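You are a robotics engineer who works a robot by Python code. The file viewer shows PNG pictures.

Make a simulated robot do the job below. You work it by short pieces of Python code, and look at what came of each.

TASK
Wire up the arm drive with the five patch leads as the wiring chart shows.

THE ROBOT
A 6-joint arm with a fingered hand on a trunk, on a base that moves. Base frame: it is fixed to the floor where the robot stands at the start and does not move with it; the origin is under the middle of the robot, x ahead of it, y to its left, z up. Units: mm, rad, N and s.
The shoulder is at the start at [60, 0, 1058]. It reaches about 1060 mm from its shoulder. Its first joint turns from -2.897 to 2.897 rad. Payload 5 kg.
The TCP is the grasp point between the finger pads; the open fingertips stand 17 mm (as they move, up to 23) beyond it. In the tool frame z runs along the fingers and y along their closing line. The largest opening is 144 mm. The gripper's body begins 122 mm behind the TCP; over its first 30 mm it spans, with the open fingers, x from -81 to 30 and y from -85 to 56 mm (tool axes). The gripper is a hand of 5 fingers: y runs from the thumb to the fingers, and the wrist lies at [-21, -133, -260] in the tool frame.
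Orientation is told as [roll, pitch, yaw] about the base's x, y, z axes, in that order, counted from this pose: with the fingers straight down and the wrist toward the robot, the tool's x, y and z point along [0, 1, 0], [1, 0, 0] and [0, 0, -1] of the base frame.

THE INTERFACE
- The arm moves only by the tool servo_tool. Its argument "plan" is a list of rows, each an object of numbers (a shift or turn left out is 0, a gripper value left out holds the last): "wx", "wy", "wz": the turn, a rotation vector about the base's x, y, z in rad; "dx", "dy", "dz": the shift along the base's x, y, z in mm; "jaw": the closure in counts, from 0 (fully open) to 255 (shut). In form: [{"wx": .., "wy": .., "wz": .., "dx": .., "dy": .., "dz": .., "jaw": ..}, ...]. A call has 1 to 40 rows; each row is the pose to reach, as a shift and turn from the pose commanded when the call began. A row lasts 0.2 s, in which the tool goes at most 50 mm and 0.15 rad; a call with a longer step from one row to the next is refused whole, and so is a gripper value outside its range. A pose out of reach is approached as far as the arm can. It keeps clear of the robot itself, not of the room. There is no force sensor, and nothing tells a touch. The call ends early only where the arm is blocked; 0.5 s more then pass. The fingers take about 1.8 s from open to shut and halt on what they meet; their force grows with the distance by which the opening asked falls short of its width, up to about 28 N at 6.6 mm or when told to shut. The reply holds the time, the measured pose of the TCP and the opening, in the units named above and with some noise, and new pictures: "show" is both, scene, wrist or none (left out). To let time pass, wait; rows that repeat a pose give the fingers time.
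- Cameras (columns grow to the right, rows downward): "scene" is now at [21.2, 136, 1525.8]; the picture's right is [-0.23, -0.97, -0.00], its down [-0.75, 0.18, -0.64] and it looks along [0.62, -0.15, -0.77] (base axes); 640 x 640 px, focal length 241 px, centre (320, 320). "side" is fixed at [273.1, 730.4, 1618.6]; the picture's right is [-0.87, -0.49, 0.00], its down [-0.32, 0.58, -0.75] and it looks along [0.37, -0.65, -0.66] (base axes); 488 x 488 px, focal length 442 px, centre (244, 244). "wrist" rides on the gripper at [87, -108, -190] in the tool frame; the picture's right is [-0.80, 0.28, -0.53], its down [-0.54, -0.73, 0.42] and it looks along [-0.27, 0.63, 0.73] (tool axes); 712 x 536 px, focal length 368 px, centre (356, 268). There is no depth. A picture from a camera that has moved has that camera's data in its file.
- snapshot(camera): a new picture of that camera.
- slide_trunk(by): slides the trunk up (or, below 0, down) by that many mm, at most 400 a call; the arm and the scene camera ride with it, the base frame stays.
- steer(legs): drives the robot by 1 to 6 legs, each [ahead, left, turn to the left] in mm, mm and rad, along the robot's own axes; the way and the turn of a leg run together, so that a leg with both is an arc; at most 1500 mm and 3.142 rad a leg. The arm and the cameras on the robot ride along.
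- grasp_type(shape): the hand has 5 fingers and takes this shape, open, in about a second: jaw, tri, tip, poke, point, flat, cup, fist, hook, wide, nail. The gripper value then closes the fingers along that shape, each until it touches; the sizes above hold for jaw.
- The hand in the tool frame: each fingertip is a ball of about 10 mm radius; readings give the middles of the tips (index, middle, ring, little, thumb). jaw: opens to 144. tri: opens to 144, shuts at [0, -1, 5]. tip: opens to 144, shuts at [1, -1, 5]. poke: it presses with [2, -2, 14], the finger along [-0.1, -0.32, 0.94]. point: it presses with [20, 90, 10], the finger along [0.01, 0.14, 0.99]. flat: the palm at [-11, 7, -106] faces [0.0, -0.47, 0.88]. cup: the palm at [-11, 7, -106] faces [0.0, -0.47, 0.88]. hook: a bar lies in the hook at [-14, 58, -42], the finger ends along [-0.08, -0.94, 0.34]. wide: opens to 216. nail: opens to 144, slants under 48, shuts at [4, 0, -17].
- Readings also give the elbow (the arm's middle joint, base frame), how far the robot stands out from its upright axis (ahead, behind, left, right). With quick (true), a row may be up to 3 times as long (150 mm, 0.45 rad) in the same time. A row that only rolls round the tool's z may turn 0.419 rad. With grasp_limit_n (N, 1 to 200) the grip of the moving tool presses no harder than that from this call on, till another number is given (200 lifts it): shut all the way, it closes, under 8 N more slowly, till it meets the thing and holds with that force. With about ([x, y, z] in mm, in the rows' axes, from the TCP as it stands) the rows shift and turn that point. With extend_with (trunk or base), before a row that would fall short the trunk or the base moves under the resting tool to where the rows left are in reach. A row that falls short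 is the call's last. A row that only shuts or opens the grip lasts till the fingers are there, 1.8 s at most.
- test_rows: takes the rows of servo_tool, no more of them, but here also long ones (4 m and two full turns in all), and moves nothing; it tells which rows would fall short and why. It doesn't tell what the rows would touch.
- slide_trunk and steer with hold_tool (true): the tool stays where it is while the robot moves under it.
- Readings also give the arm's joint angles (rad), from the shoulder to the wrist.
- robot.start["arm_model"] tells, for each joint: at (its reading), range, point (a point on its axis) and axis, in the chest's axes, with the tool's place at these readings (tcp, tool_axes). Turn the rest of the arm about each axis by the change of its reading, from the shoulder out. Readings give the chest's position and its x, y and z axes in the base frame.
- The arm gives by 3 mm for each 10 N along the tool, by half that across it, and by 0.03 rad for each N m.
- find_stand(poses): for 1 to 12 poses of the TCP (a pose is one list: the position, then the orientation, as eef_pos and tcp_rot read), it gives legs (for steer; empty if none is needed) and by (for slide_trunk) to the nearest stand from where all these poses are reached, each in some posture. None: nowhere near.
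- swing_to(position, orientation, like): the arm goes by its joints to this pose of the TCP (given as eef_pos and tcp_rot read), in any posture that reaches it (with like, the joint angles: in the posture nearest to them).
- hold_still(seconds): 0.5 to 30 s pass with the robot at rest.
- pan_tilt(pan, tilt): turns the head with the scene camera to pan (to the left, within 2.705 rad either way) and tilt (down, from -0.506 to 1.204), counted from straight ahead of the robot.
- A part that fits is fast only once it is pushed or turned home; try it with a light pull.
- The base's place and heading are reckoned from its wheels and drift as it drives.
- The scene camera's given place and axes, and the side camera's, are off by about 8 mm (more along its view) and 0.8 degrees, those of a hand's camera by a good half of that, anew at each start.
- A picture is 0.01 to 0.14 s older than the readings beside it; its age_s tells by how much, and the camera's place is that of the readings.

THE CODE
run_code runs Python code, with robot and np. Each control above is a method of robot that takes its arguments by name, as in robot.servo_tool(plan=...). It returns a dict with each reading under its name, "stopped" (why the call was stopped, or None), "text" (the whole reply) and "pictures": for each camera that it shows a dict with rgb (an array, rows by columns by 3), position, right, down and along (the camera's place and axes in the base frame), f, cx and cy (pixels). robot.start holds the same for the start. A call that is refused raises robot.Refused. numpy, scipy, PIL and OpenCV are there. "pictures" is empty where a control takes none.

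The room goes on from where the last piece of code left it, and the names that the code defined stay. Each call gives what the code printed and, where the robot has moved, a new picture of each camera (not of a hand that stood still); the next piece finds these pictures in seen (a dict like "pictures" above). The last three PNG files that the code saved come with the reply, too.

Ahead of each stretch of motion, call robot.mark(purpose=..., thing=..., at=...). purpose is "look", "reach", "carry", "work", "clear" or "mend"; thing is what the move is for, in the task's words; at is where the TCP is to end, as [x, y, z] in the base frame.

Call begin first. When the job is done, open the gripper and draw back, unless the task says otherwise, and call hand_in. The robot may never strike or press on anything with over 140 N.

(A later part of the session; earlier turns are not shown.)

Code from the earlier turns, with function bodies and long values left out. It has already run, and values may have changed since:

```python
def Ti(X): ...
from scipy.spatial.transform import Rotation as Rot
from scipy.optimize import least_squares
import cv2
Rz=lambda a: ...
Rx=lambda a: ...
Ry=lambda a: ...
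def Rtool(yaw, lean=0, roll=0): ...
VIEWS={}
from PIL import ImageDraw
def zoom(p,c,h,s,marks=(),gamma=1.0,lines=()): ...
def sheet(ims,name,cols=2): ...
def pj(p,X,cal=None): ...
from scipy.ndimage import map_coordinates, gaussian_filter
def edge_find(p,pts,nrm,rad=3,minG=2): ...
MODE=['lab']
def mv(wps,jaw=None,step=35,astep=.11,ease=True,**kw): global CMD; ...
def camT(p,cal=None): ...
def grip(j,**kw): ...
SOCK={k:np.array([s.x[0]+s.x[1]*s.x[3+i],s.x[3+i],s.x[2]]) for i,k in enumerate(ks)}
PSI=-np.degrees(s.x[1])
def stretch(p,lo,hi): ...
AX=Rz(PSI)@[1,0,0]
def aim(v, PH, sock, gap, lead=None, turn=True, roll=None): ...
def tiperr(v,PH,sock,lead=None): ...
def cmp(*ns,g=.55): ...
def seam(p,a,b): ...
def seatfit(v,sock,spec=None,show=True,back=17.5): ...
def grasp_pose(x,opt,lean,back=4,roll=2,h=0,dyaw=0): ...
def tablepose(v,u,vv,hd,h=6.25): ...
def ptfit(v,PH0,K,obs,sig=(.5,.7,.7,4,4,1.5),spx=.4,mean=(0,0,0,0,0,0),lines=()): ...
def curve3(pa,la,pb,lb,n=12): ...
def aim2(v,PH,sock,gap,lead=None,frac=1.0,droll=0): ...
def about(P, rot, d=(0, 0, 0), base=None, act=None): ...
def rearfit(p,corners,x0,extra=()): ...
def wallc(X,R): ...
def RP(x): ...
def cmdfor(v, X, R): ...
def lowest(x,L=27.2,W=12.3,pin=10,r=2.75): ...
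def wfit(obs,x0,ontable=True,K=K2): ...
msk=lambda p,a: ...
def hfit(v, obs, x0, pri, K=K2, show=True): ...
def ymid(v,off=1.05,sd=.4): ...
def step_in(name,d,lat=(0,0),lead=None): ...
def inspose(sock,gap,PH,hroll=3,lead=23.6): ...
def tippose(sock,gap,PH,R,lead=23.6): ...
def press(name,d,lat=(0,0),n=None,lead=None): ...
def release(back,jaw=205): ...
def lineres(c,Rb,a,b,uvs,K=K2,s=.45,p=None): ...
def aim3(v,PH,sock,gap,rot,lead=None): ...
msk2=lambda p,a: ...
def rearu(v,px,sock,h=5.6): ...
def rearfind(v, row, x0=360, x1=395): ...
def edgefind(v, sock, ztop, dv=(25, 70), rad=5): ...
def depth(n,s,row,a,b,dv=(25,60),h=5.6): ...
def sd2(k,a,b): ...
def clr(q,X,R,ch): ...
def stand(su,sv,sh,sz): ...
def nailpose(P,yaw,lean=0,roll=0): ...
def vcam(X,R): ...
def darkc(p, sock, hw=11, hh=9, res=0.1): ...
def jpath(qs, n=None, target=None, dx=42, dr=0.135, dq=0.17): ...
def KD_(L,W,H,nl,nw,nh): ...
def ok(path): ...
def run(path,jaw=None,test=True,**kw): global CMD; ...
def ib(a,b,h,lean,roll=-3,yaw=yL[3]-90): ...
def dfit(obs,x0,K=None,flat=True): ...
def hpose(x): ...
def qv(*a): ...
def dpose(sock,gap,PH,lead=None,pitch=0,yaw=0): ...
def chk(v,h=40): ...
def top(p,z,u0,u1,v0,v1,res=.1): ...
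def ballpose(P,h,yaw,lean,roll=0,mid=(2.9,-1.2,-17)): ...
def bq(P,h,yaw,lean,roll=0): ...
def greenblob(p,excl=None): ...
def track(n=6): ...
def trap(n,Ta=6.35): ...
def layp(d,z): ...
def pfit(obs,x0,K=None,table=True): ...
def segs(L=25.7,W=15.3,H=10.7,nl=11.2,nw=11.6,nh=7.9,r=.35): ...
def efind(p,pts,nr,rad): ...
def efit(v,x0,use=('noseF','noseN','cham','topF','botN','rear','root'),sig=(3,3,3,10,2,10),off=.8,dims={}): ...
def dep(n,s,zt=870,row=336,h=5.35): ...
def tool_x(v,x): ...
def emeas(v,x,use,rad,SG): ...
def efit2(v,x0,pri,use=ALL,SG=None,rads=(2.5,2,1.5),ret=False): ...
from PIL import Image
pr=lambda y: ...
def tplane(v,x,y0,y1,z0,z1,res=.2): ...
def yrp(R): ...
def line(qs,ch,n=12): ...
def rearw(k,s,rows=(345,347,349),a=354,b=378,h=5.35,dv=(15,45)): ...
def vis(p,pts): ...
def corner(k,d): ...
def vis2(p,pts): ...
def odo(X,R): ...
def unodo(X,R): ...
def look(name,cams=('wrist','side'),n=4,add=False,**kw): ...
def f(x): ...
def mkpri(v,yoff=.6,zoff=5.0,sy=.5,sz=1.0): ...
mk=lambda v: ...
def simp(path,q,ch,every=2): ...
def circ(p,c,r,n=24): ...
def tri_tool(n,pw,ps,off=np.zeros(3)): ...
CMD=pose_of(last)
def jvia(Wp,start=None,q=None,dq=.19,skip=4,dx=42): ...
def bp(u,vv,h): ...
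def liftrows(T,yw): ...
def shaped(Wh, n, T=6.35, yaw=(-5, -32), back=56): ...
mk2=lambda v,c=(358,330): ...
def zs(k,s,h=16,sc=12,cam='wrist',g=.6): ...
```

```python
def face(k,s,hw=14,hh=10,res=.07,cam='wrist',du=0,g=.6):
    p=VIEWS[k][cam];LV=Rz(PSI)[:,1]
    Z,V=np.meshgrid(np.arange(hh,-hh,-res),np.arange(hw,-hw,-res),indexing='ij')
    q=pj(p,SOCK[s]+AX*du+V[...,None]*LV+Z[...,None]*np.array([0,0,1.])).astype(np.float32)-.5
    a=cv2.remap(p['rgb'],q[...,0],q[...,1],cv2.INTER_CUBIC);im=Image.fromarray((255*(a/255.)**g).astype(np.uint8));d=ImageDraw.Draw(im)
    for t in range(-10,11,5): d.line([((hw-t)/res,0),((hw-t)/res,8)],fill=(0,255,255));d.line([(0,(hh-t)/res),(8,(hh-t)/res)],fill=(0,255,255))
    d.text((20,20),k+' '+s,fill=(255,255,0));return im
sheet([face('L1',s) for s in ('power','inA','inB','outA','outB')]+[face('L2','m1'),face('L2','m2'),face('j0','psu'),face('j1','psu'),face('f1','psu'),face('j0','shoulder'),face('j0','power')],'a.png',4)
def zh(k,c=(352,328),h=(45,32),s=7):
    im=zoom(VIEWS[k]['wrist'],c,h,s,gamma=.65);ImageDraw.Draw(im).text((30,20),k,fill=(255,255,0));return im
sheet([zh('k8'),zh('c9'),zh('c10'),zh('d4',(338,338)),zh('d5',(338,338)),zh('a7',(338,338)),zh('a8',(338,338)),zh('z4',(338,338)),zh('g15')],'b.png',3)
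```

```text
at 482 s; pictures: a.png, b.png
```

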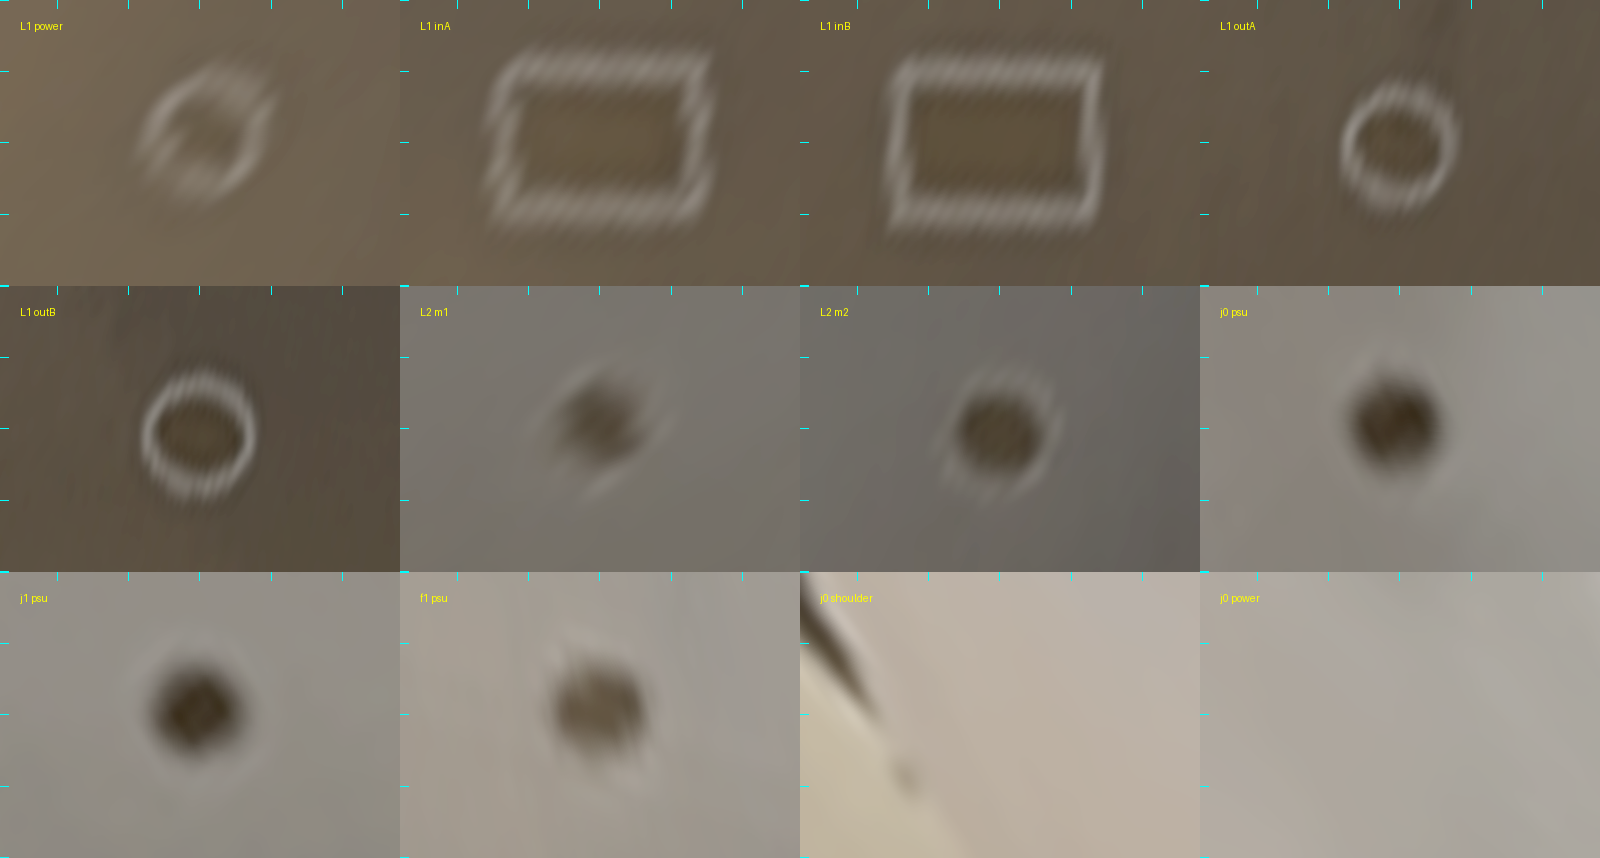

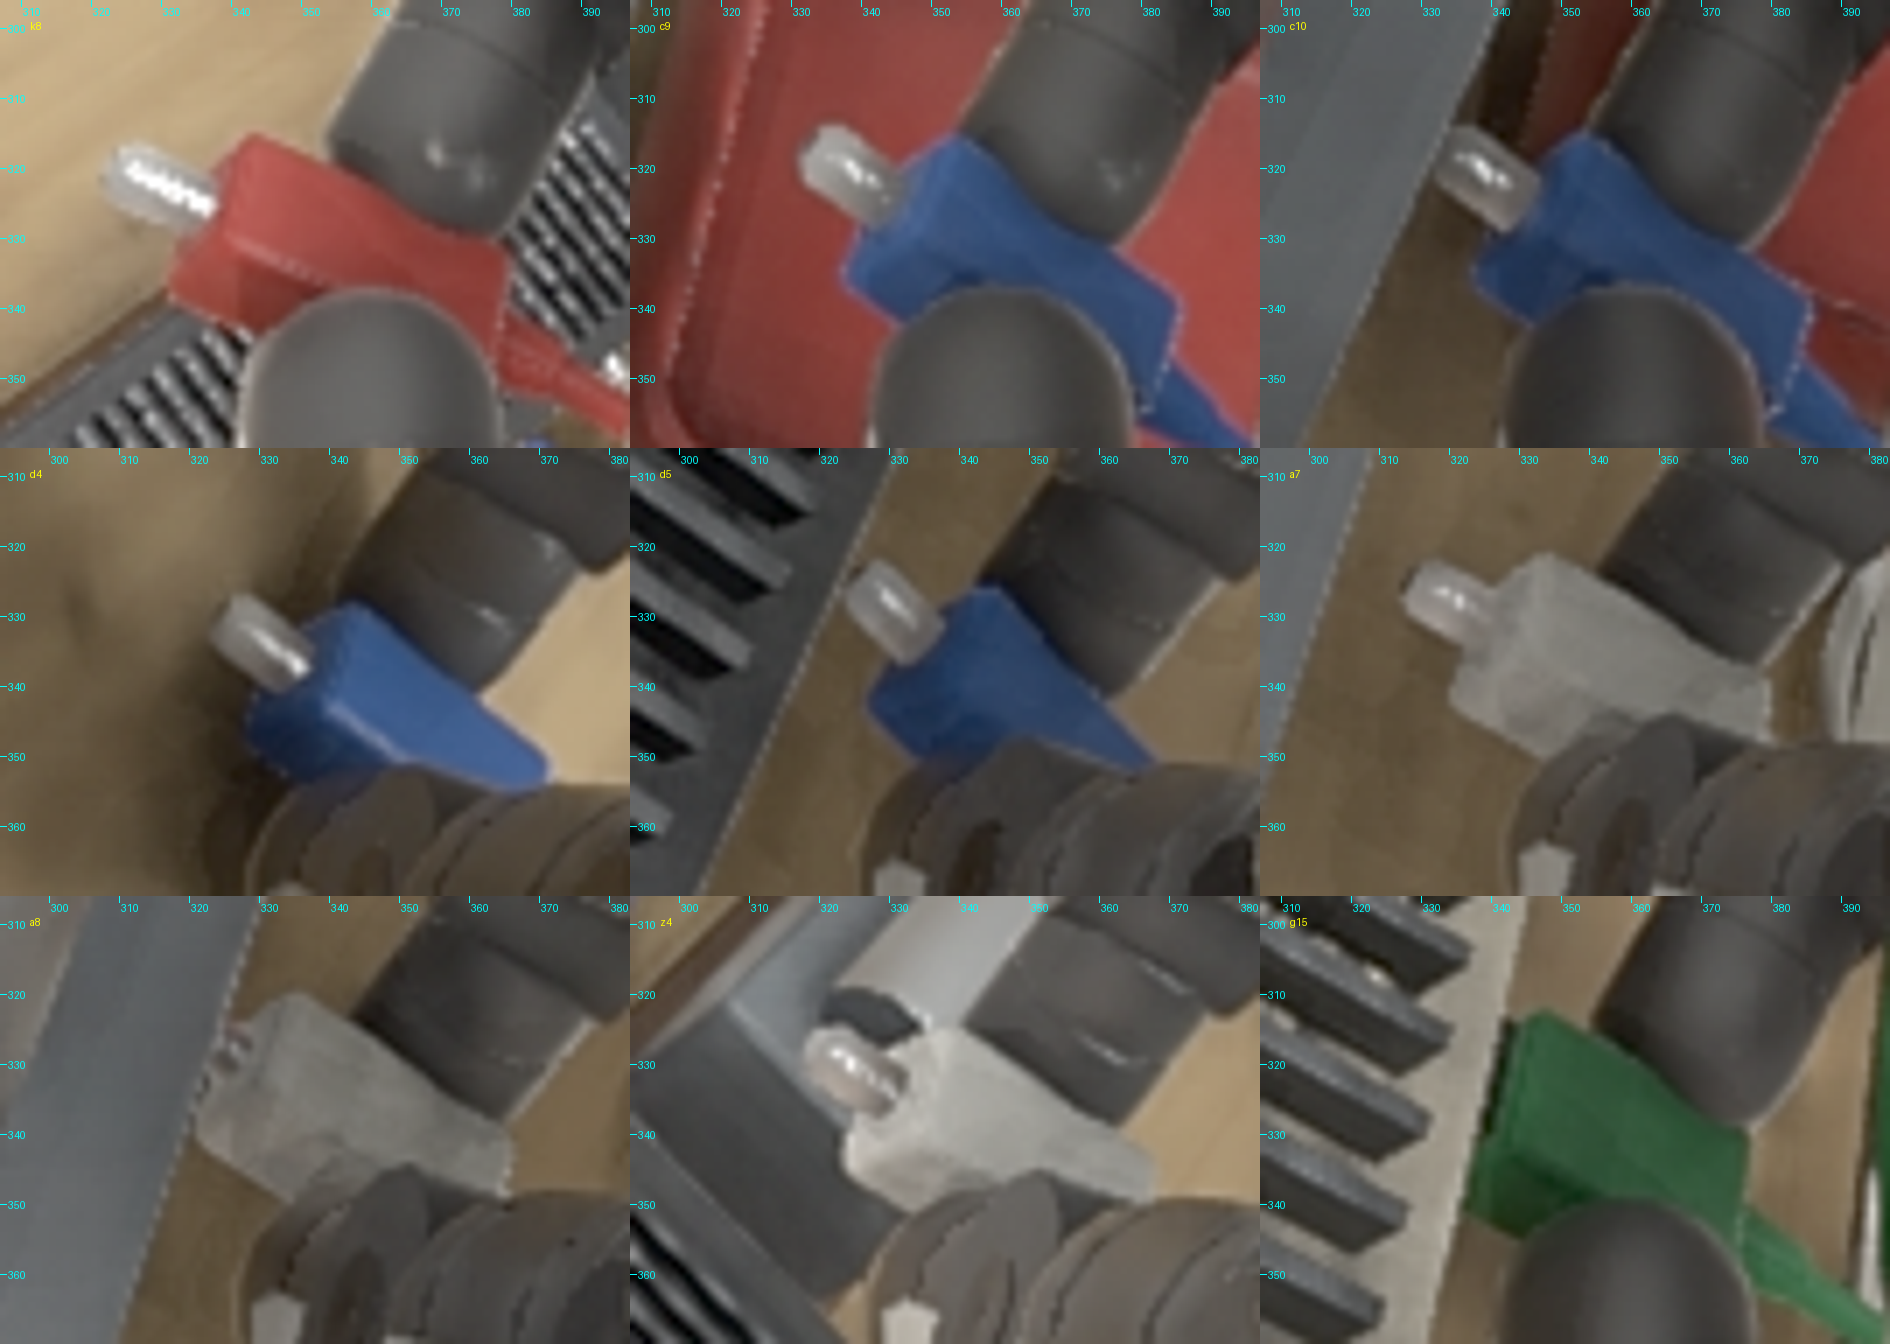

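```python
v=press('k17',-6.4,(0,0),n=3)
rearw('k17','psu',rows=(335,337,339),a=374,b=390,h=6.15,dv=(10,35))
sheet([top(VIEWS[k]['wrist'],848.2,755,815,225,268,res=.07) for k in ('k16','k17')],'a.png',2)
```

```text
test: every row is in reach
t 483.2 stop None X [788.4 247.8 828.1] rpy [  5.4   1.5 -96.4] w 6.2 tips [5.8, 13.0, -15.7] [3.3, -14.5, -18.4] q [-0.829, 0.866, 0.0, 1.571, -0.857, 1.45, 2.396] chestz 1177.9
   err [-0.2  0.6  0.3] [ 0.12 -0.14 -0.05]
reg d [ 0.21  0.65 -0.18] [-0.09 -0.07 -0.08] sd [0.05 0.09 0.12] ncc 0.9 n 23916 TCP [788.05 247.49 828.45]
>> k17 tip [ 9.89 -0.18 -0.18] give [-0.51  0.27  0.65] [ 0.01 -0.18 -0.16]
k17 rear [26.61, 26.63, 26.93] TCP [-20.4    1.44 -13.65] give [-0.51  0.27  0.65] edge (0.28, 0.16)
at 483 s; pictures: scene, wrist, side, a.png
```

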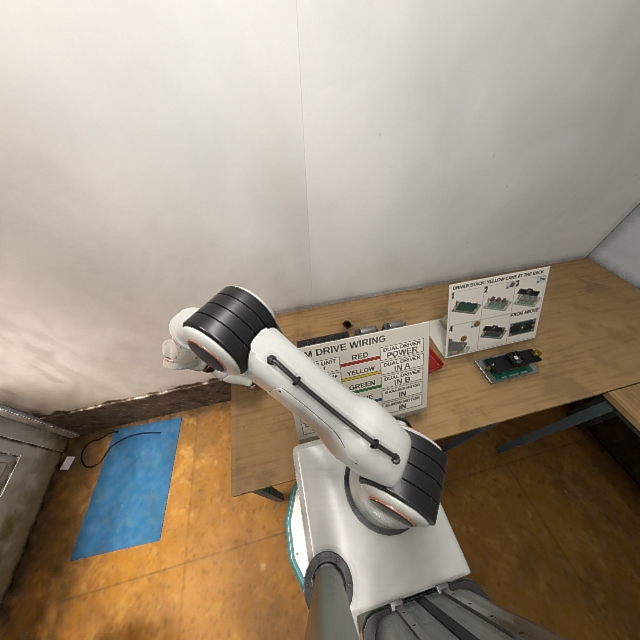

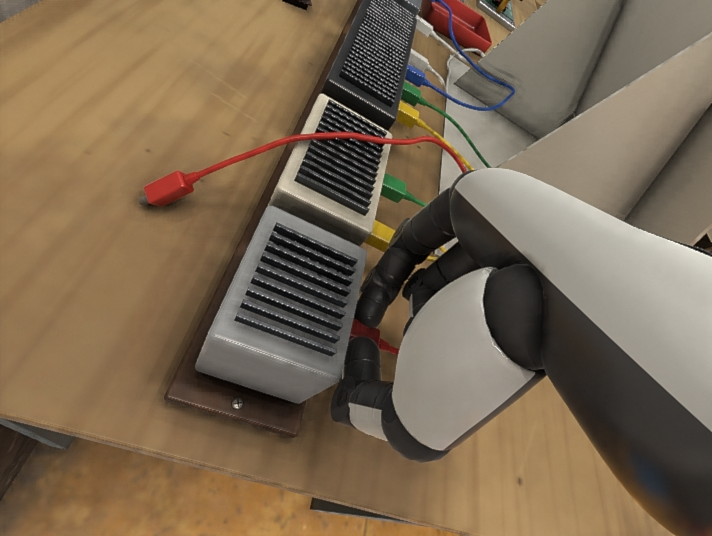

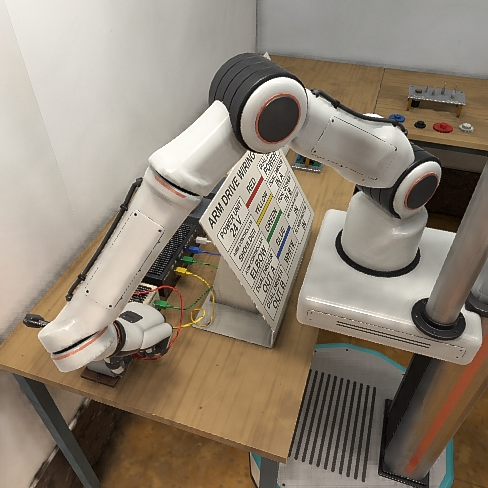

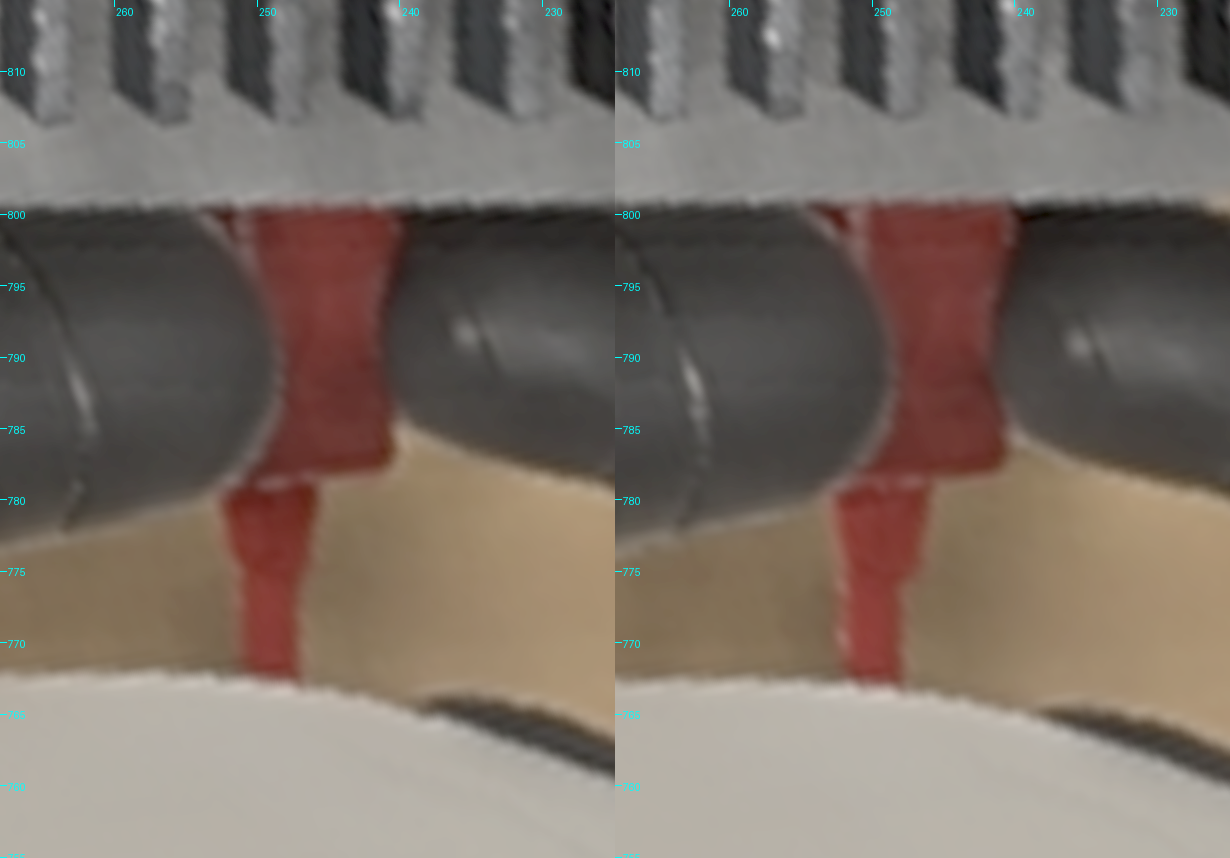

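```python
from scipy.spatial import ConvexHull
DIM={'flat':(26.3,16.0,11.4),'round':(27.0,12.3,12.3)}
KIND=dict(shoulder='flat',elbow='flat',inA='flat',inB='flat',outA='round',outB='round',m1='round',m2='round',psu='round',power='round')
ZTOP=dict(shoulder=869,elbow=869,psu=869,m1=869,m2=869,inA=869,inB=869,outA=869,outB=869,power=869)
def spose(s,x):
    # x: gap, dv, dz (at the face), yaw, pitch (nose up), roll -> body centre, axes
    R=Rz(PSI+x[3])@Ry(-x[4])@Rx(x[5]);L=DIM[KIND[s]][0]
    return SOCK[s]+[0,x[1],x[2]]-R[:,0]*(x[0]+L/2),R
def hullsegs(p,s,x,rr=.9):
    c,R=spose(s,x);D=np.array(DIM[KIND[s]])/2-rr;sg=np.array([[a,b,d] for a in(-1,1) for b in(-1,1) for d in(-1,1)])
    P=c+(sg*D)@R.T;h=ConvexHull(pj(p,P)).vertices;return [(sg[h[i]],sg[h[(i+1)%len(h)]]) for i in range(len(h))]
def sfit(s,ks,x0=(3.5,0,0,0,0,0),rr=.9,dark=.45,pr=(5,.4,.4,6,6,8),show=True,cams=None,rads=(3,2,1.5,1.5),shift=.25):
    x=np.r_[x0,np.zeros(2*len(ks))].astype(float);D=np.array(DIM[KIND[s]])/2-rr;ps=[VIEWS[k]['wrist'] if isinstance(k,str) else k for k in ks];MODE[0]='chroma'
    for rad in rads:
        O=[];c,R=spose(s,x)
        for j,p in enumerate(ps):
            C,_=camT(p);sc=p['f']/((c-C)@camT(p)[1][:,2]);cc=pj(p,c);g=p['rgb'].astype(float).max(2)
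            ref=np.median([map_coordinates(g,[[pj(p,c+R[:,0]*t)[1]],[pj(p,c+R[:,0]*t)[0]]],order=1)[0] for t in(-8,-4,0,4,8)])
            for a,b in hullsegs(p,s,x,rr):
                A,B=c+R@(a*D),c+R@(b*D);qa,qb=pj(p,A),pj(p,B);n=int(np.linalg.norm(qb-qa)/1.3)
                if n<3: continue
                t=np.linspace(.12,.88,n)[:,None];P=A+(B-A)*t;d=qb-qa;nn=np.array([d[1],-d[0]])/np.linalg.norm(d);nn*=np.sign(nn@(qa-cc))
                q=pj(p,P)+nn*rr*sc+x[6+2*j:8+2*j]
                lam=(ZTOP[s]-P[:,2])/(C[2]-P[:,2]);uu=P[:,0]+lam*(C[0]-P[:,0]);vis=uu<SOCK[s][0]-2.2/sc
                if C[0]<SOCK[s][0]: vis=P[:,0]<SOCK[s][0]-1
                loc=(P-c)@R
                if a[0]<0 and b[0]<0:  # rear edge: leave out where the cord's sleeve crosses
                    r0,r1=pj(p,c-R[:,0]*D[0]),pj(p,c-R[:,0]*(D[0]+15));e_=(r1-r0)/np.linalg.norm(r1-r0);vis&=np.abs(np.cross(e_,q-r0))>4.2*sc
                e,ok_=edge_find(p,q,np.tile(nn,(n,1)),rad,minG=3)
                out=map_coordinates(g,[(e+nn*2)[:,1]-.5,(e+nn*2)[:,0]-.5],order=1);rgb=[map_coordinates(p['rgb'][...,i].astype(float),[(e+nn*2)[:,1]-.5,(e+nn*2)[:,0]-.5],order=1) for i in range(3)]
                wood=(rgb[0]>rgb[2]*1.22)&(rgb[0]>=rgb[1])&(rgb[1]>rgb[2]*1.05)
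                m=vis&ok_&wood
                if m.sum()>1: O.append((j,a,b,e[m],sc,nn))
        def f(x):
            c,R=spose(s,x);r=[]
            for j,a,b,e,sc,nn in O:
                qa,qb=pj(ps[j],c+R@(a*D))+x[6+2*j:8+2*j],pj(ps[j],c+R@(b*D))+x[6+2*j:8+2*j];d=qb-qa;n=np.array([d[1],-d[0]])/np.linalg.norm(d);n*=np.sign(n@nn);r.append(((e-qa)@n-rr*sc)/.4)
            r=np.concatenate(r);r=r/np.sqrt(np.sqrt(1+(r/1.5)**2));return np.r_[r,(x[:6]-[x0[0],0,0,0,0,0])/pr,x[6:]/shift]
        so=least_squares(f,x);x=so.x
    sd=np.sqrt(np.diag(np.linalg.inv(so.jac.T@so.jac)))[:6];c,R=spose(s,x);L=DIM[KIND[s]][0]
    print(s,'gap,dv,dz,yaw,pitch,roll',x[:6].round(1),'sd',sd.round(1),'rear',(c-R[:,0]*L/2-SOCK[s]).round(1),'n',sum(len(o[3]) for o in O),'rms',np.sqrt(np.mean(so.fun**2)).round(2))
    ims=[]
    for j,p in enumerate(ps):
        sc=p['f']/((c-camT(p)[0])@camT(p)[1][:,2]);h=int(24*sc)+2
        ims.append(zoom(p,pj(p,c),h,380/(2*h),gamma=.7,lines=[[pj(p,c+R@(a*(D+rr*.7))),pj(p,c+R@(b*(D+rr*.7)))] for a,b in hullsegs(p,s,x,rr)]))
        d=ImageDraw.Draw(ims[-1]);o=np.array([int(pj(p,c)[0]-h),int(pj(p,c)[1]-h)])
        for jj,a,b,e,_,_ in O:
            if jj==j:
                for t in (e-o)*380/(2*h): d.ellipse([t[0]-1,t[1]-1,t[0]+1,t[1]+1],fill=(0,255,255))
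    return x[:6],ims
SF={};I=[]
for s,ks in [('shoulder',['k8','k9','k10','k0','k6']),('elbow',['k8','k10','k17','j17','k0']),('inA',['k9','k10','k17','j0','k0']),('inB',['k9','k10','k17','j0','k0'])]:
    SF[s],im=sfit(s,ks);I+=im
sheet(I,'a.png',5)
```

```text
shoulder gap,dv,dz,yaw,pitch,roll [ 3.1 -0.   0.5 -1.9 -1.3 -0.4] sd [0.2 0.2 0.3 0.7 1.1 1. ] rear [-29.4   0.7   1.2] n 161 rms 1.29
elbow gap,dv,dz,yaw,pitch,roll [ 3.2 -0.8  0.   4.4  1.6  8. ] sd [0.2 0.2 0.3 0.8 0.9 0.6] rear [-29.4  -3.3  -0.8] n 188 rms 0.76
inA gap,dv,dz,yaw,pitch,roll [ 3.  -0.   0.6  4.   1.5 -5.9] sd [0.2 0.3 0.3 1.2 1.  1.4] rear [-29.2  -2.4  -0.2] n 155 rms 1.04
inB gap,dv,dz,yaw,pitch,roll [ 2.2 -0.4  0.6  4.5  0.3 -6. ] sd [0.2 0.3 0.3 1.2 1.  1.6] rear [-28.4  -2.9   0.4] n 133 rms 0.83
at 483 s; pictures: a.png
```

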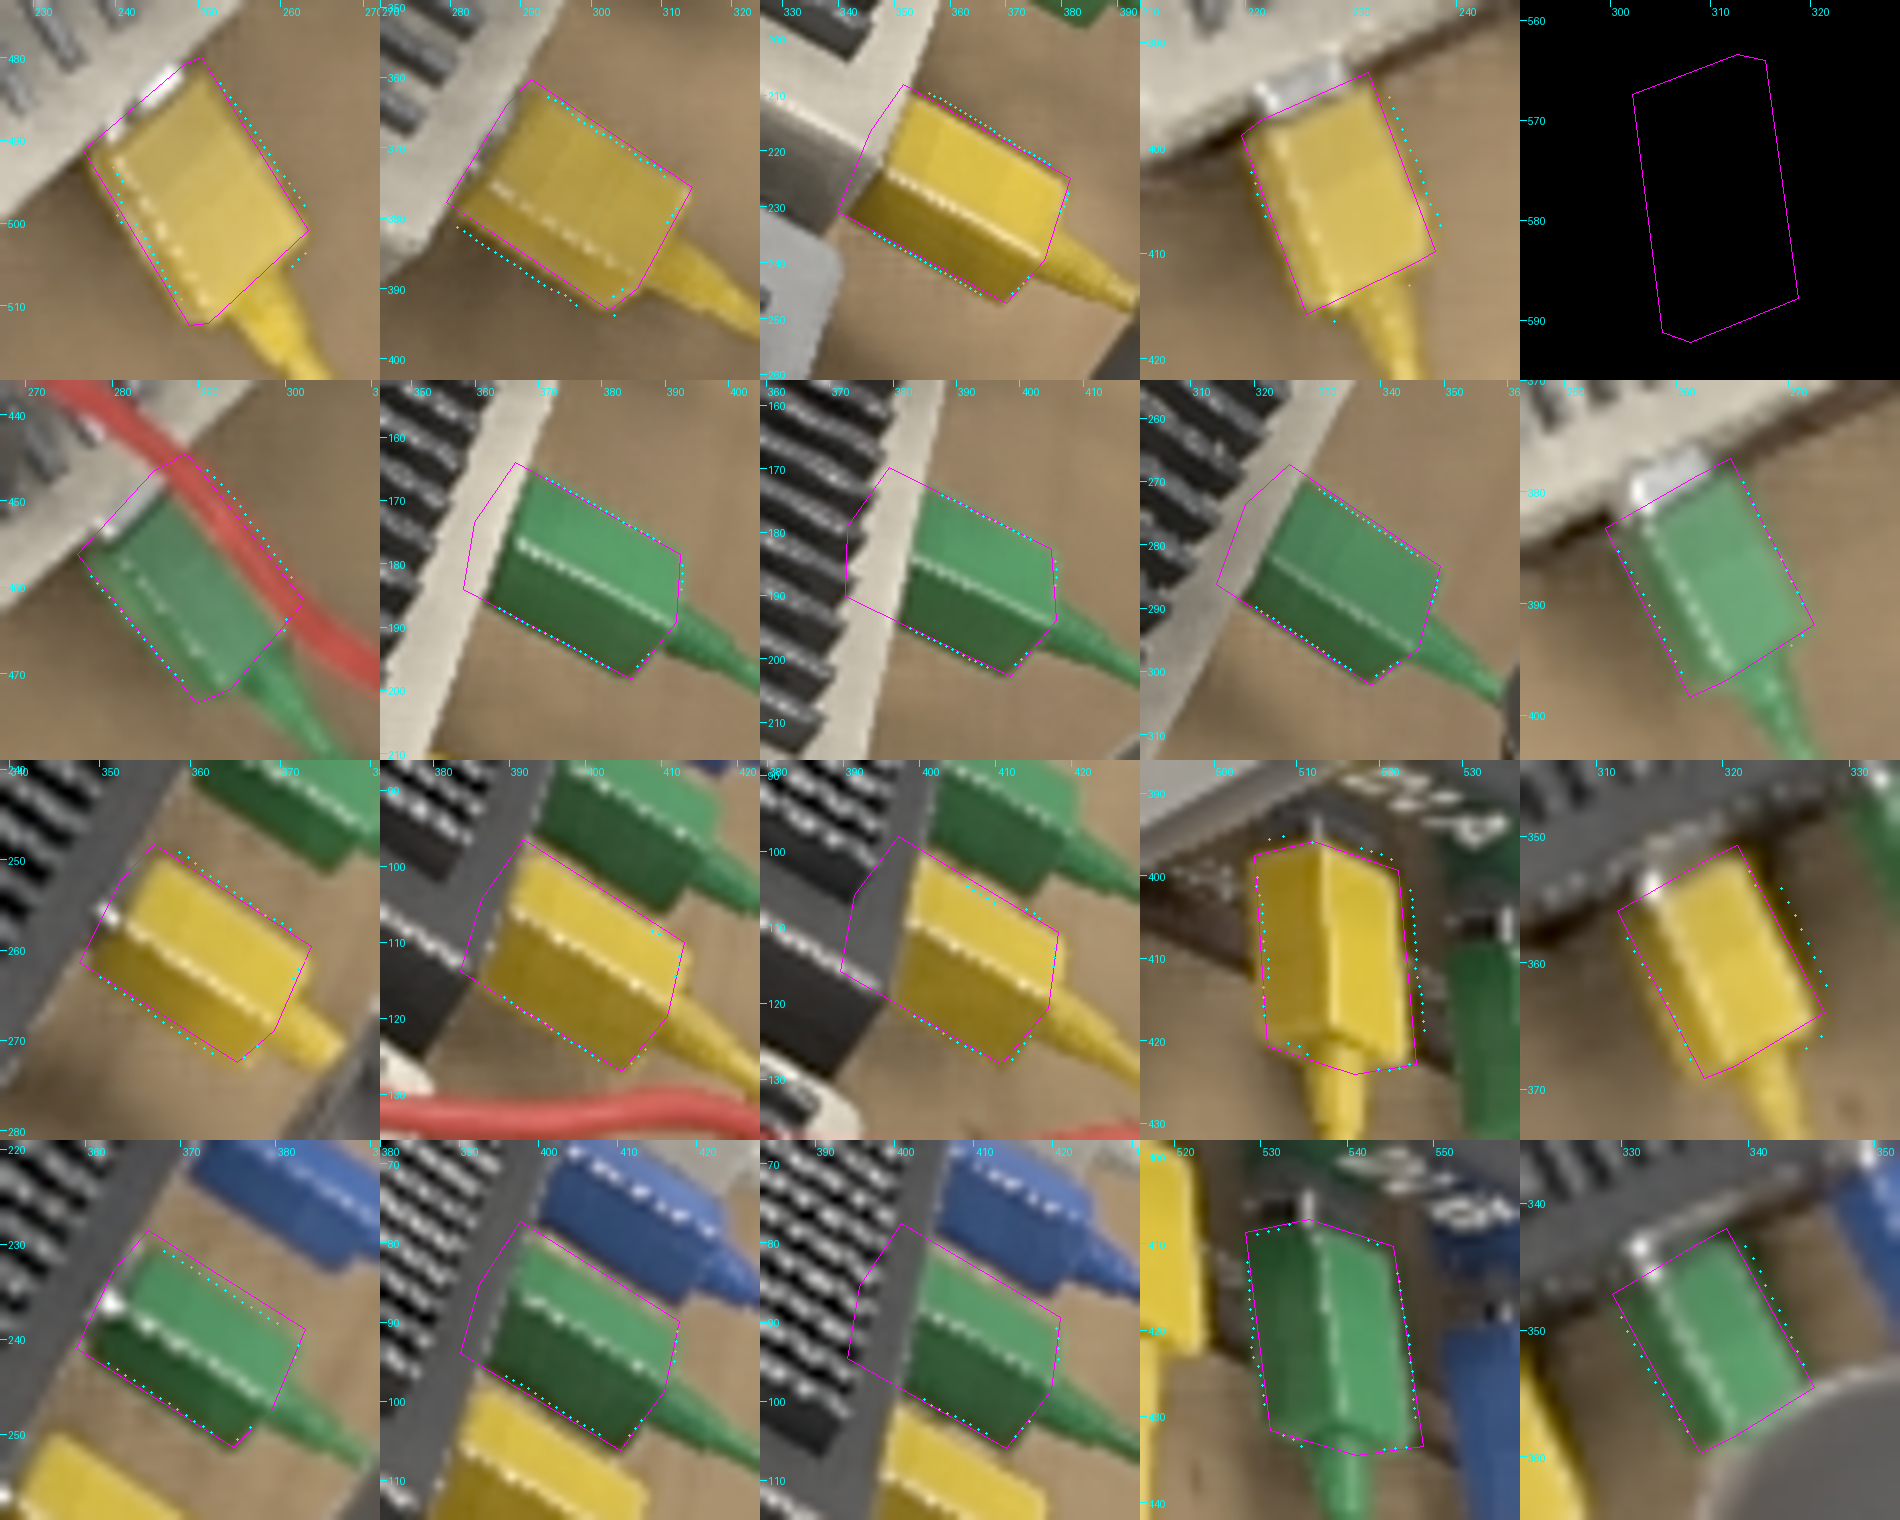

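```python
I=[]
for s,ks in [('outA',['k9','k10','h14','j0','i6']),('outB',['k9','k10','h14','j0','i6']),('m1',['k9','k10','h14','h4','i6']),('m2',['k9','k3','h14','h4','k1'])]:
    SF[s],im=sfit(s,ks,x0=(4,0,0,0,0,0),pr=(5,.4,.4,7,7,25));I+=im
sheet(I,'a.png',5)
```

```text
outA gap,dv,dz,yaw,pitch,roll [  3.2  -0.2   0.6   1.2  -2.1 -14.2] sd [0.2 0.3 0.3 1.1 1.1 1.1] rear [-30.2  -1.1   1.6] n 153 rms 0.63
outB gap,dv,dz,yaw,pitch,roll [ 5.8 -0.2  0.3  5.9  1.8 -0.2] sd [0.2 0.3 0.3 1.  0.9 2.1] rear [-32.6  -3.9  -0.7] n 173 rms 0.54
m1 gap,dv,dz,yaw,pitch,roll [ 5.2  0.   0.2 -3.1  0.5  0.7] sd [0.2 0.3 0.3 1.7 1.1 1.3] rear [-32.2   1.5  -0.1] n 152 rms 0.28
m2 gap,dv,dz,yaw,pitch,roll [ 4.  -0.3  0.8 -4.3 -0.6  3.8] sd [5.  0.4 0.3 1.8 1.4 1.9] rear [-30.9   1.7   1.1] n 73 rms 0.83
at 483 s; pictures: a.png
```

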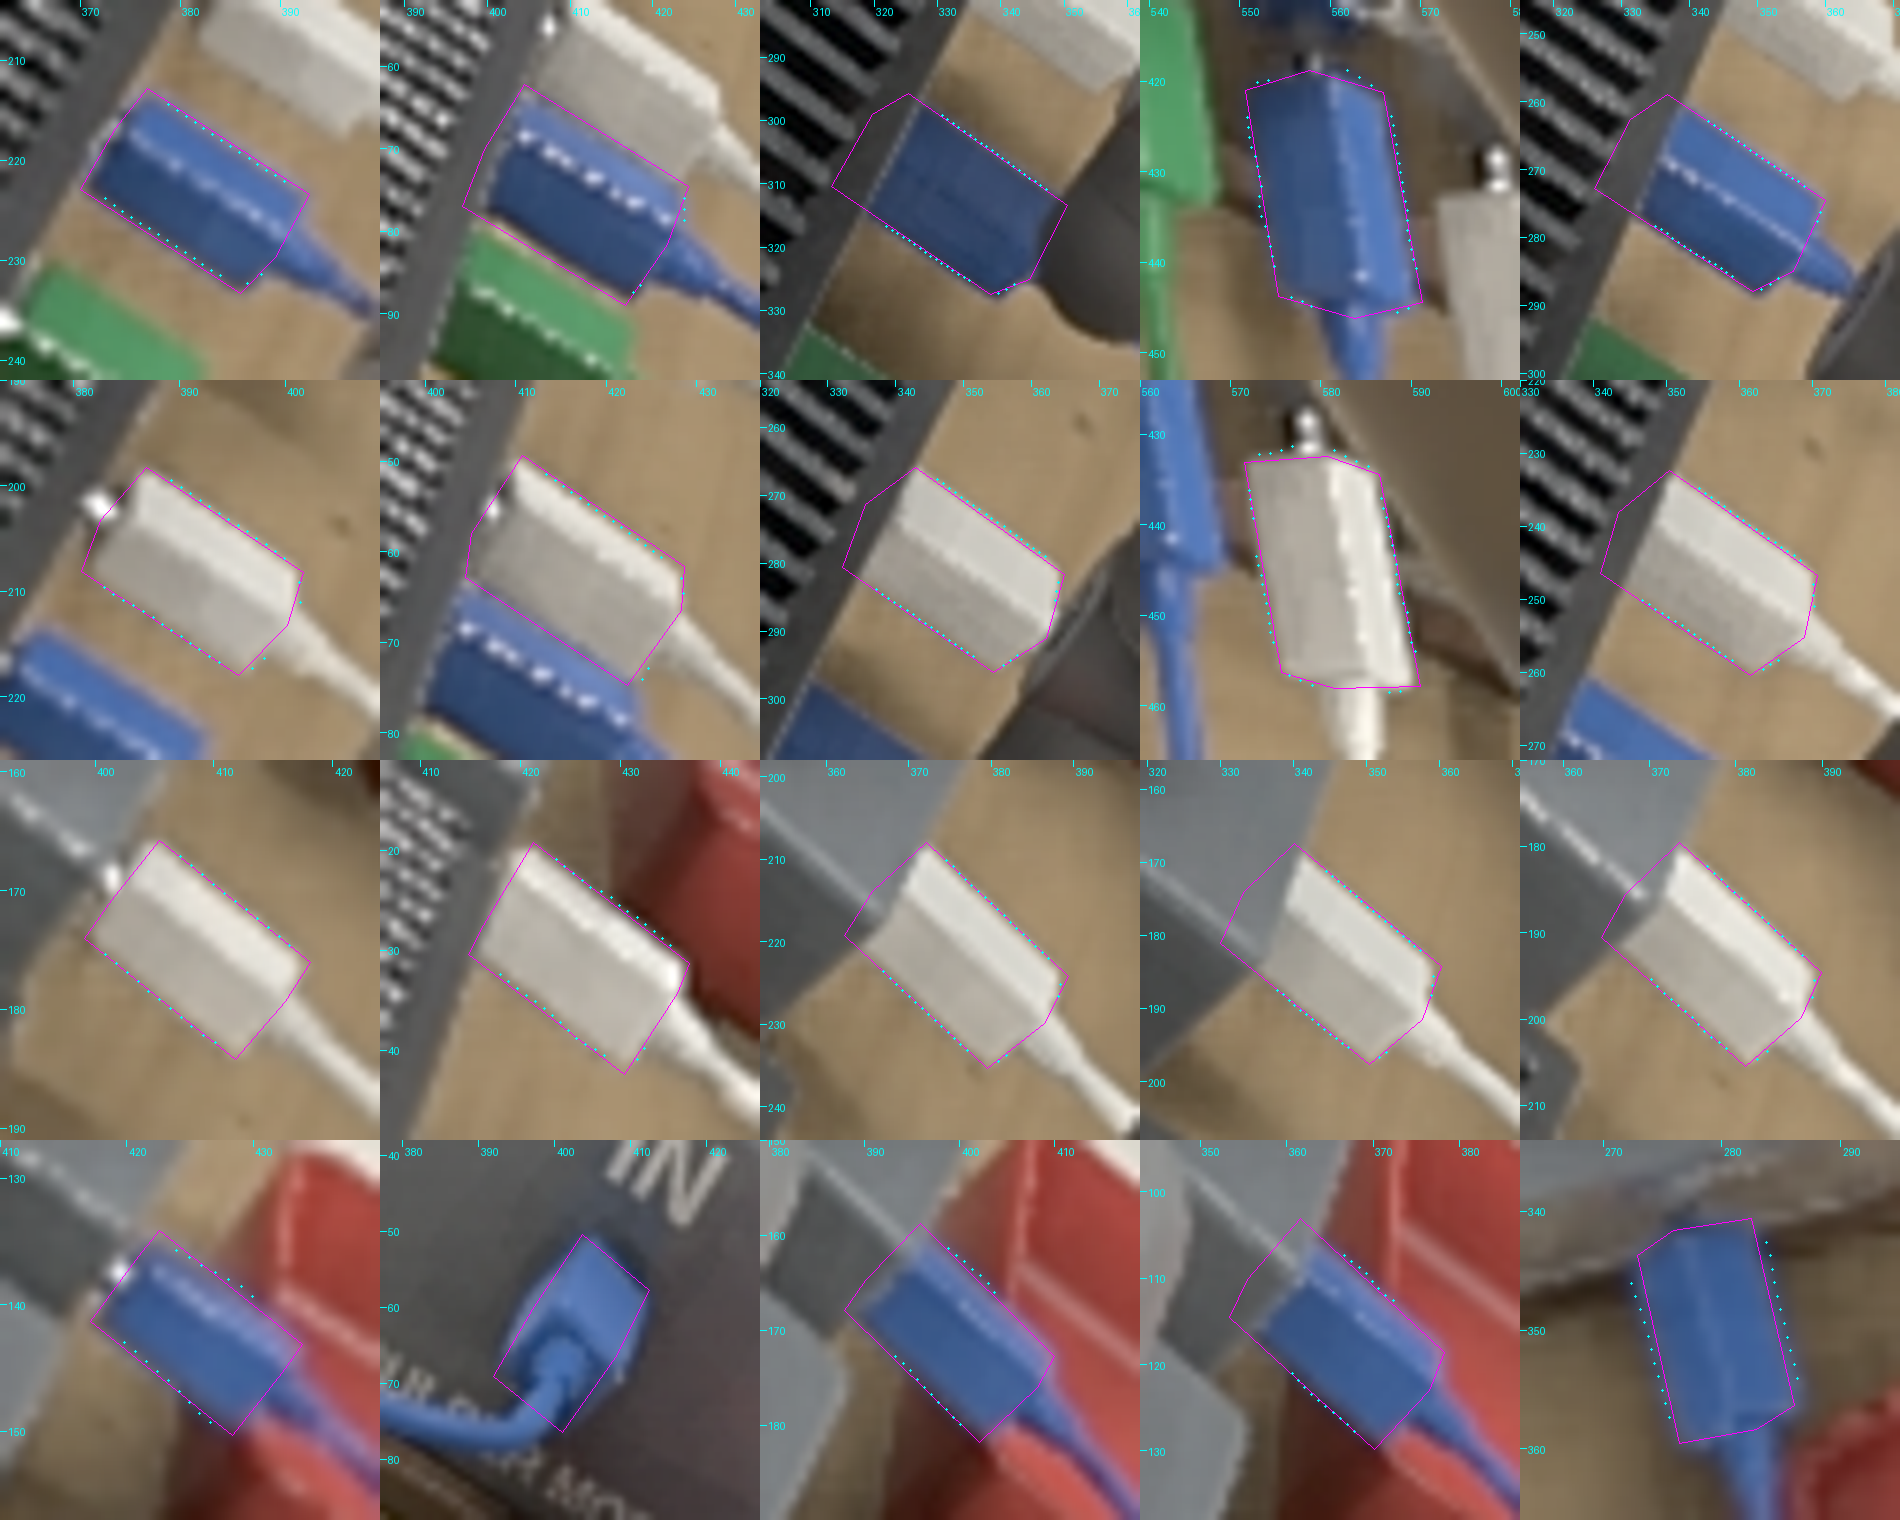

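```python
def axpt(s,x,t):
    # point on the plug's axis, t mm behind its front face
    c,R=spose(s,x);return c+R[:,0]*(DIM[KIND[s]][0]/2-t)
MIDN=np.array([3.7,-.9,-17.])
Pg=axpt('shoulder',SF['shoulder'],18.0);Rg=Rtool(-96.5,5,-1.5);Xg=Pg+[0,0,1.2]-Rg@MIDN
print(Pg-SOCK['shoulder'],Xg)
off=np.array([-1.7,1.2,.5])   # free-air offset of the real pose from the commanded one
robot.mark(purpose='clear',thing='red plug in the POWER UNIT socket',at=list(map(float,Ti(v['tp'][0]+[-3,0,20]))))
run((CMD,[(CMD[0]+AX*1.0,CMD[1])]*2),jaw=[214,214])
robot.mark(purpose='reach',thing='yellow plug in SHOULDER, to press it home',at=list(map(float,Ti(Xg))))
X=CMD[0]
mv([(X+[-2,-2,17],CMD[1]),(np.array([Xg[0],205,Xg[2]+30])-off,Rg),(Xg+[0,2,21]-off,Rg),(Xg+[0,0,12]-off,Rg)],step=14,jaw=214)
v=look('l1',('wrist','side'),n=5)
print(v['tp'][0]-Xg,v['tp'][0]-CMD[0])
sheet([top(v['wrist'],848,750,815,125,200,res=.09),zoom(v['side'],(160,320),45,8,gamma=.8)],'a.png',2)
```

```text
[-21.1    0.46   0.96] [785.7  161.67 826.83]
t 484.0 stop None X [789.2 248.4 829.9] rpy [  5.3   1.5 -96.3] w 11.9 tips [6.3, 17.0, -14.7] [3.0, -17.1, -17.8] q [-0.827, 0.867, 0.0, 1.564, -0.857, 1.454, 2.388] chestz 1177.9
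   err [-0.4  1.1  2.1] [ 0.13 -0.08  0.01]
test: every row is in reach
t 486.6 stop None X [787.8 161.5 838.8] rpy [  4.8  -1.4 -96.4] w 24.0 tips [3.9, 22.4, -16.6] [3.8, -23.8, -17.8] q [-0.733, 0.763, 0.0, 1.763, -0.913, 1.379, 2.403] chestz 1177.9
   err [0.4 1.1 0.5] [0.15 0.23 0.2 ]
reg d [0.08 0.94 0.06] [-0.01 -0.02 -0.02] sd [0.05 0.07 0.1 ] ncc 0.91 n 25903 TCP [787.64 162.53 839.13]
[ 1.94  0.86 12.3 ] [0.24 2.06 0.8 ]
at 487 s; pictures: scene, wrist, side, a.png
```

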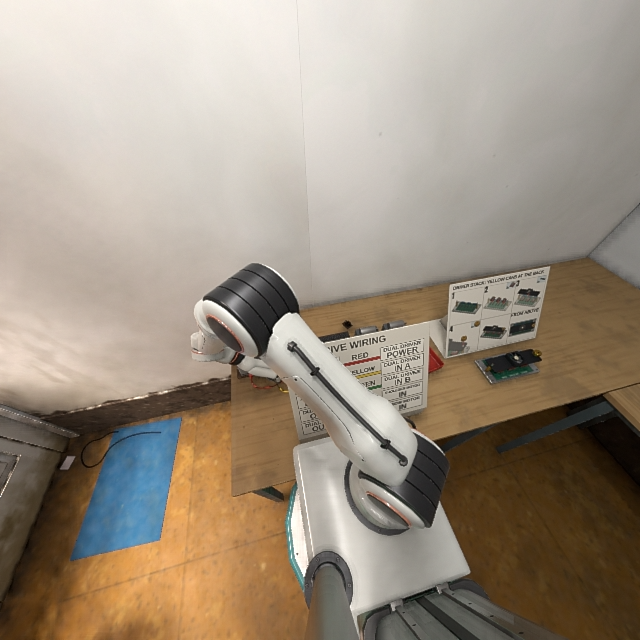

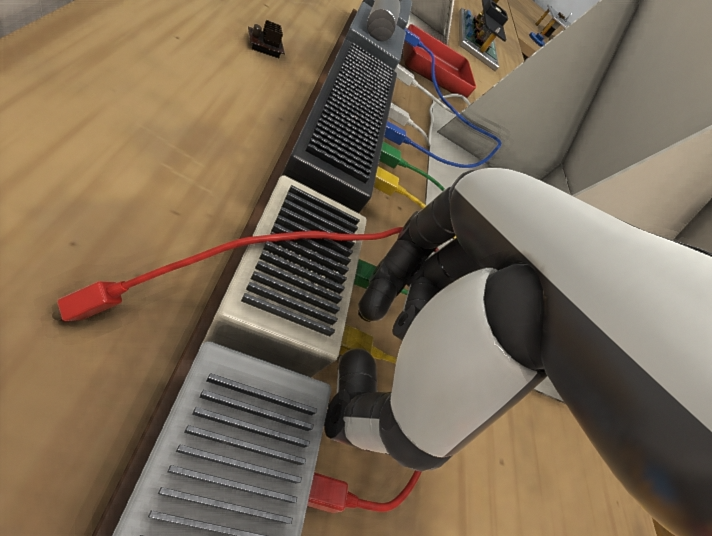

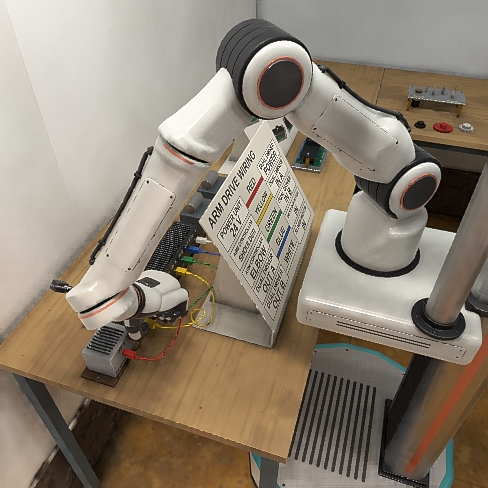

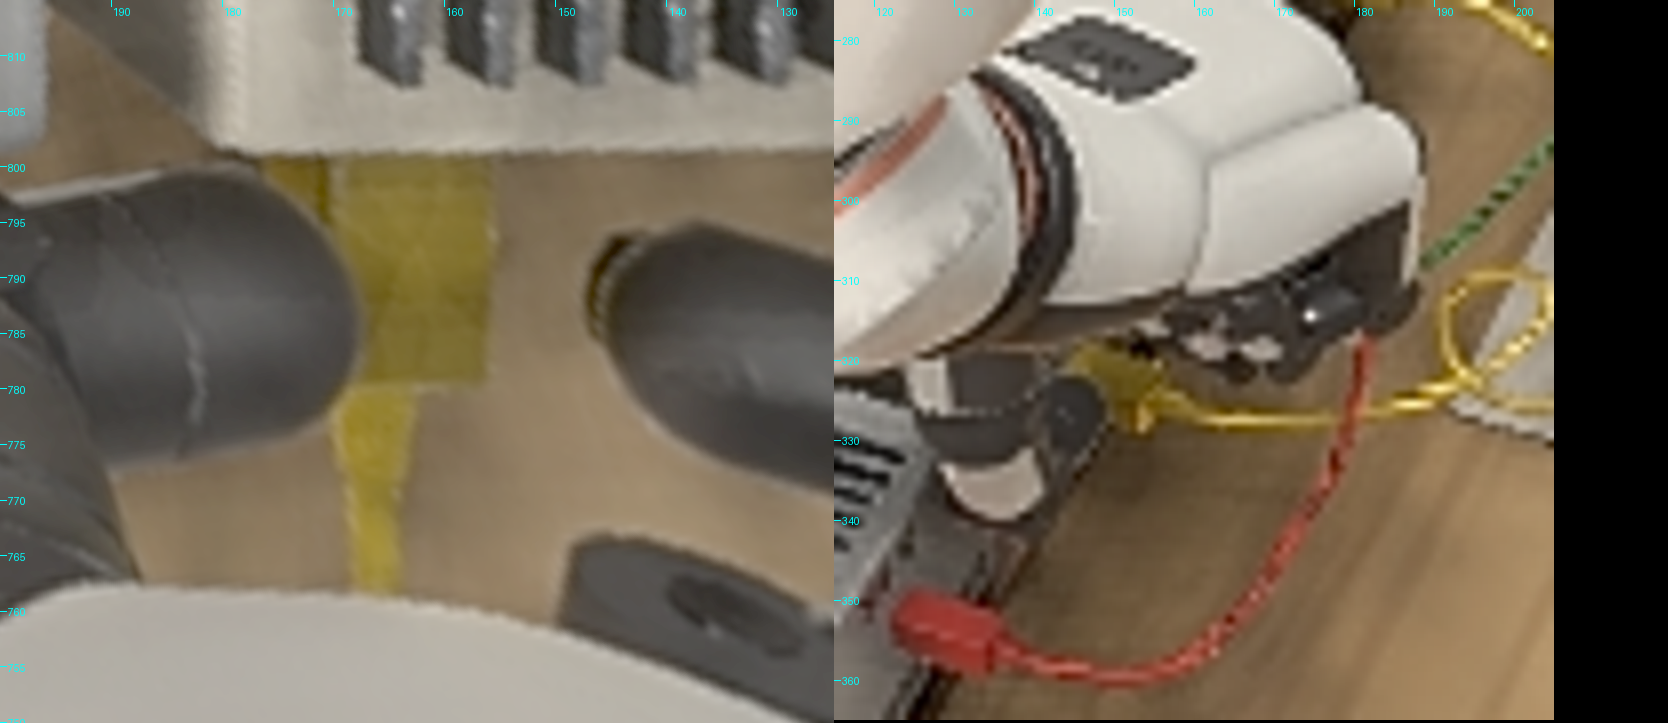

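```python
Xc,Rc=cmdfor(v,Xg,Rg)
run((CMD,[((CMD[0]+Xc)/2,Rc),(Xc,Rc),(Xc,Rc),(Xc,Rc)]),jaw=[214,216,235,255])
grip(255)
v=look('l2',('wrist',),n=5)
def state(k,s,mid=None):
    w=VIEWS[k];X,R=w['tp'];ft=np.array(w['r']['fingertips']);a,b=X+R@ft[0]-SOCK[s],X+R@ft[4]-SOCK[s]
    print(k,'index',a.round(1),'thumb',b.round(1),'mid',((a+b)/2).round(1),'give',(X-w['cmd'][0]).round(2),np.degrees(Rot.from_matrix(R@w['cmd'][1].T).as_rotvec()).round(2))
def tv(k,s,res=.07,hw=22): 
    S=SOCK[s];h=DIM[KIND[s]][2]/2;im=top(VIEWS[k]['wrist'],S[2]+h,S[0]-52,S[0]+3,S[1]-hw,S[1]+hw,res=res);d=ImageDraw.Draw(im);L,W,_=DIM[KIND[s]]
    d.rectangle([(hw-W/2)/res,3/res,(hw+W/2)/res,(3+L)/res],outline=(255,0,255));d.text((30,25),k+' '+s,fill=(255,255,0));return im
state('l2','shoulder')
sheet([tv('l1','shoulder'),tv('l2','shoulder'),tv('l1','psu')],'a.png',3)
```

```text
test: every row is in reach
t 488.7 stop None X [785.7 160.5 829.4] rpy [  5.2  -1.5 -96.8] w 11.8 tips [4.0, 15.2, -16.6] [3.2, -16.1, -18.0] q [-0.74, 0.784, 0.0, 1.765, -0.911, 1.36, 2.438] chestz 1177.9
   err [0.2 0.9 3.4] [-0.02  0.09 -0.04]
t 489.4 stop None X [784.6 160.9 829.2] rpy [  5.3  -1.5 -96.9] w 9.7 tips [4.1, 15.8, -16.6] [1.7, -16.1, -18.2] q [-0.74, 0.784, 0.0, 1.763, -0.913, 1.361, 2.438] chestz 1177.9
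   err [-0.8  1.3  3.2] [-0.03 -0.02 -0.09]
reg d [ 0.16  1.24 -0.01] [-0.07 -0.05 -0.08] sd [0.05 0.08 0.1 ] ncc 0.9 n 24588 TCP [785.08 162.42 828.4 ]
l2 index [-23.4 -15.4   3.9] thumb [-22.1  16.6   4.3] mid [-22.7   0.6   4.1] give [-0.38  2.81  2.37] [-0.13  0.   -0.11]
at 490 s; pictures: scene, wrist, side, a.png
```

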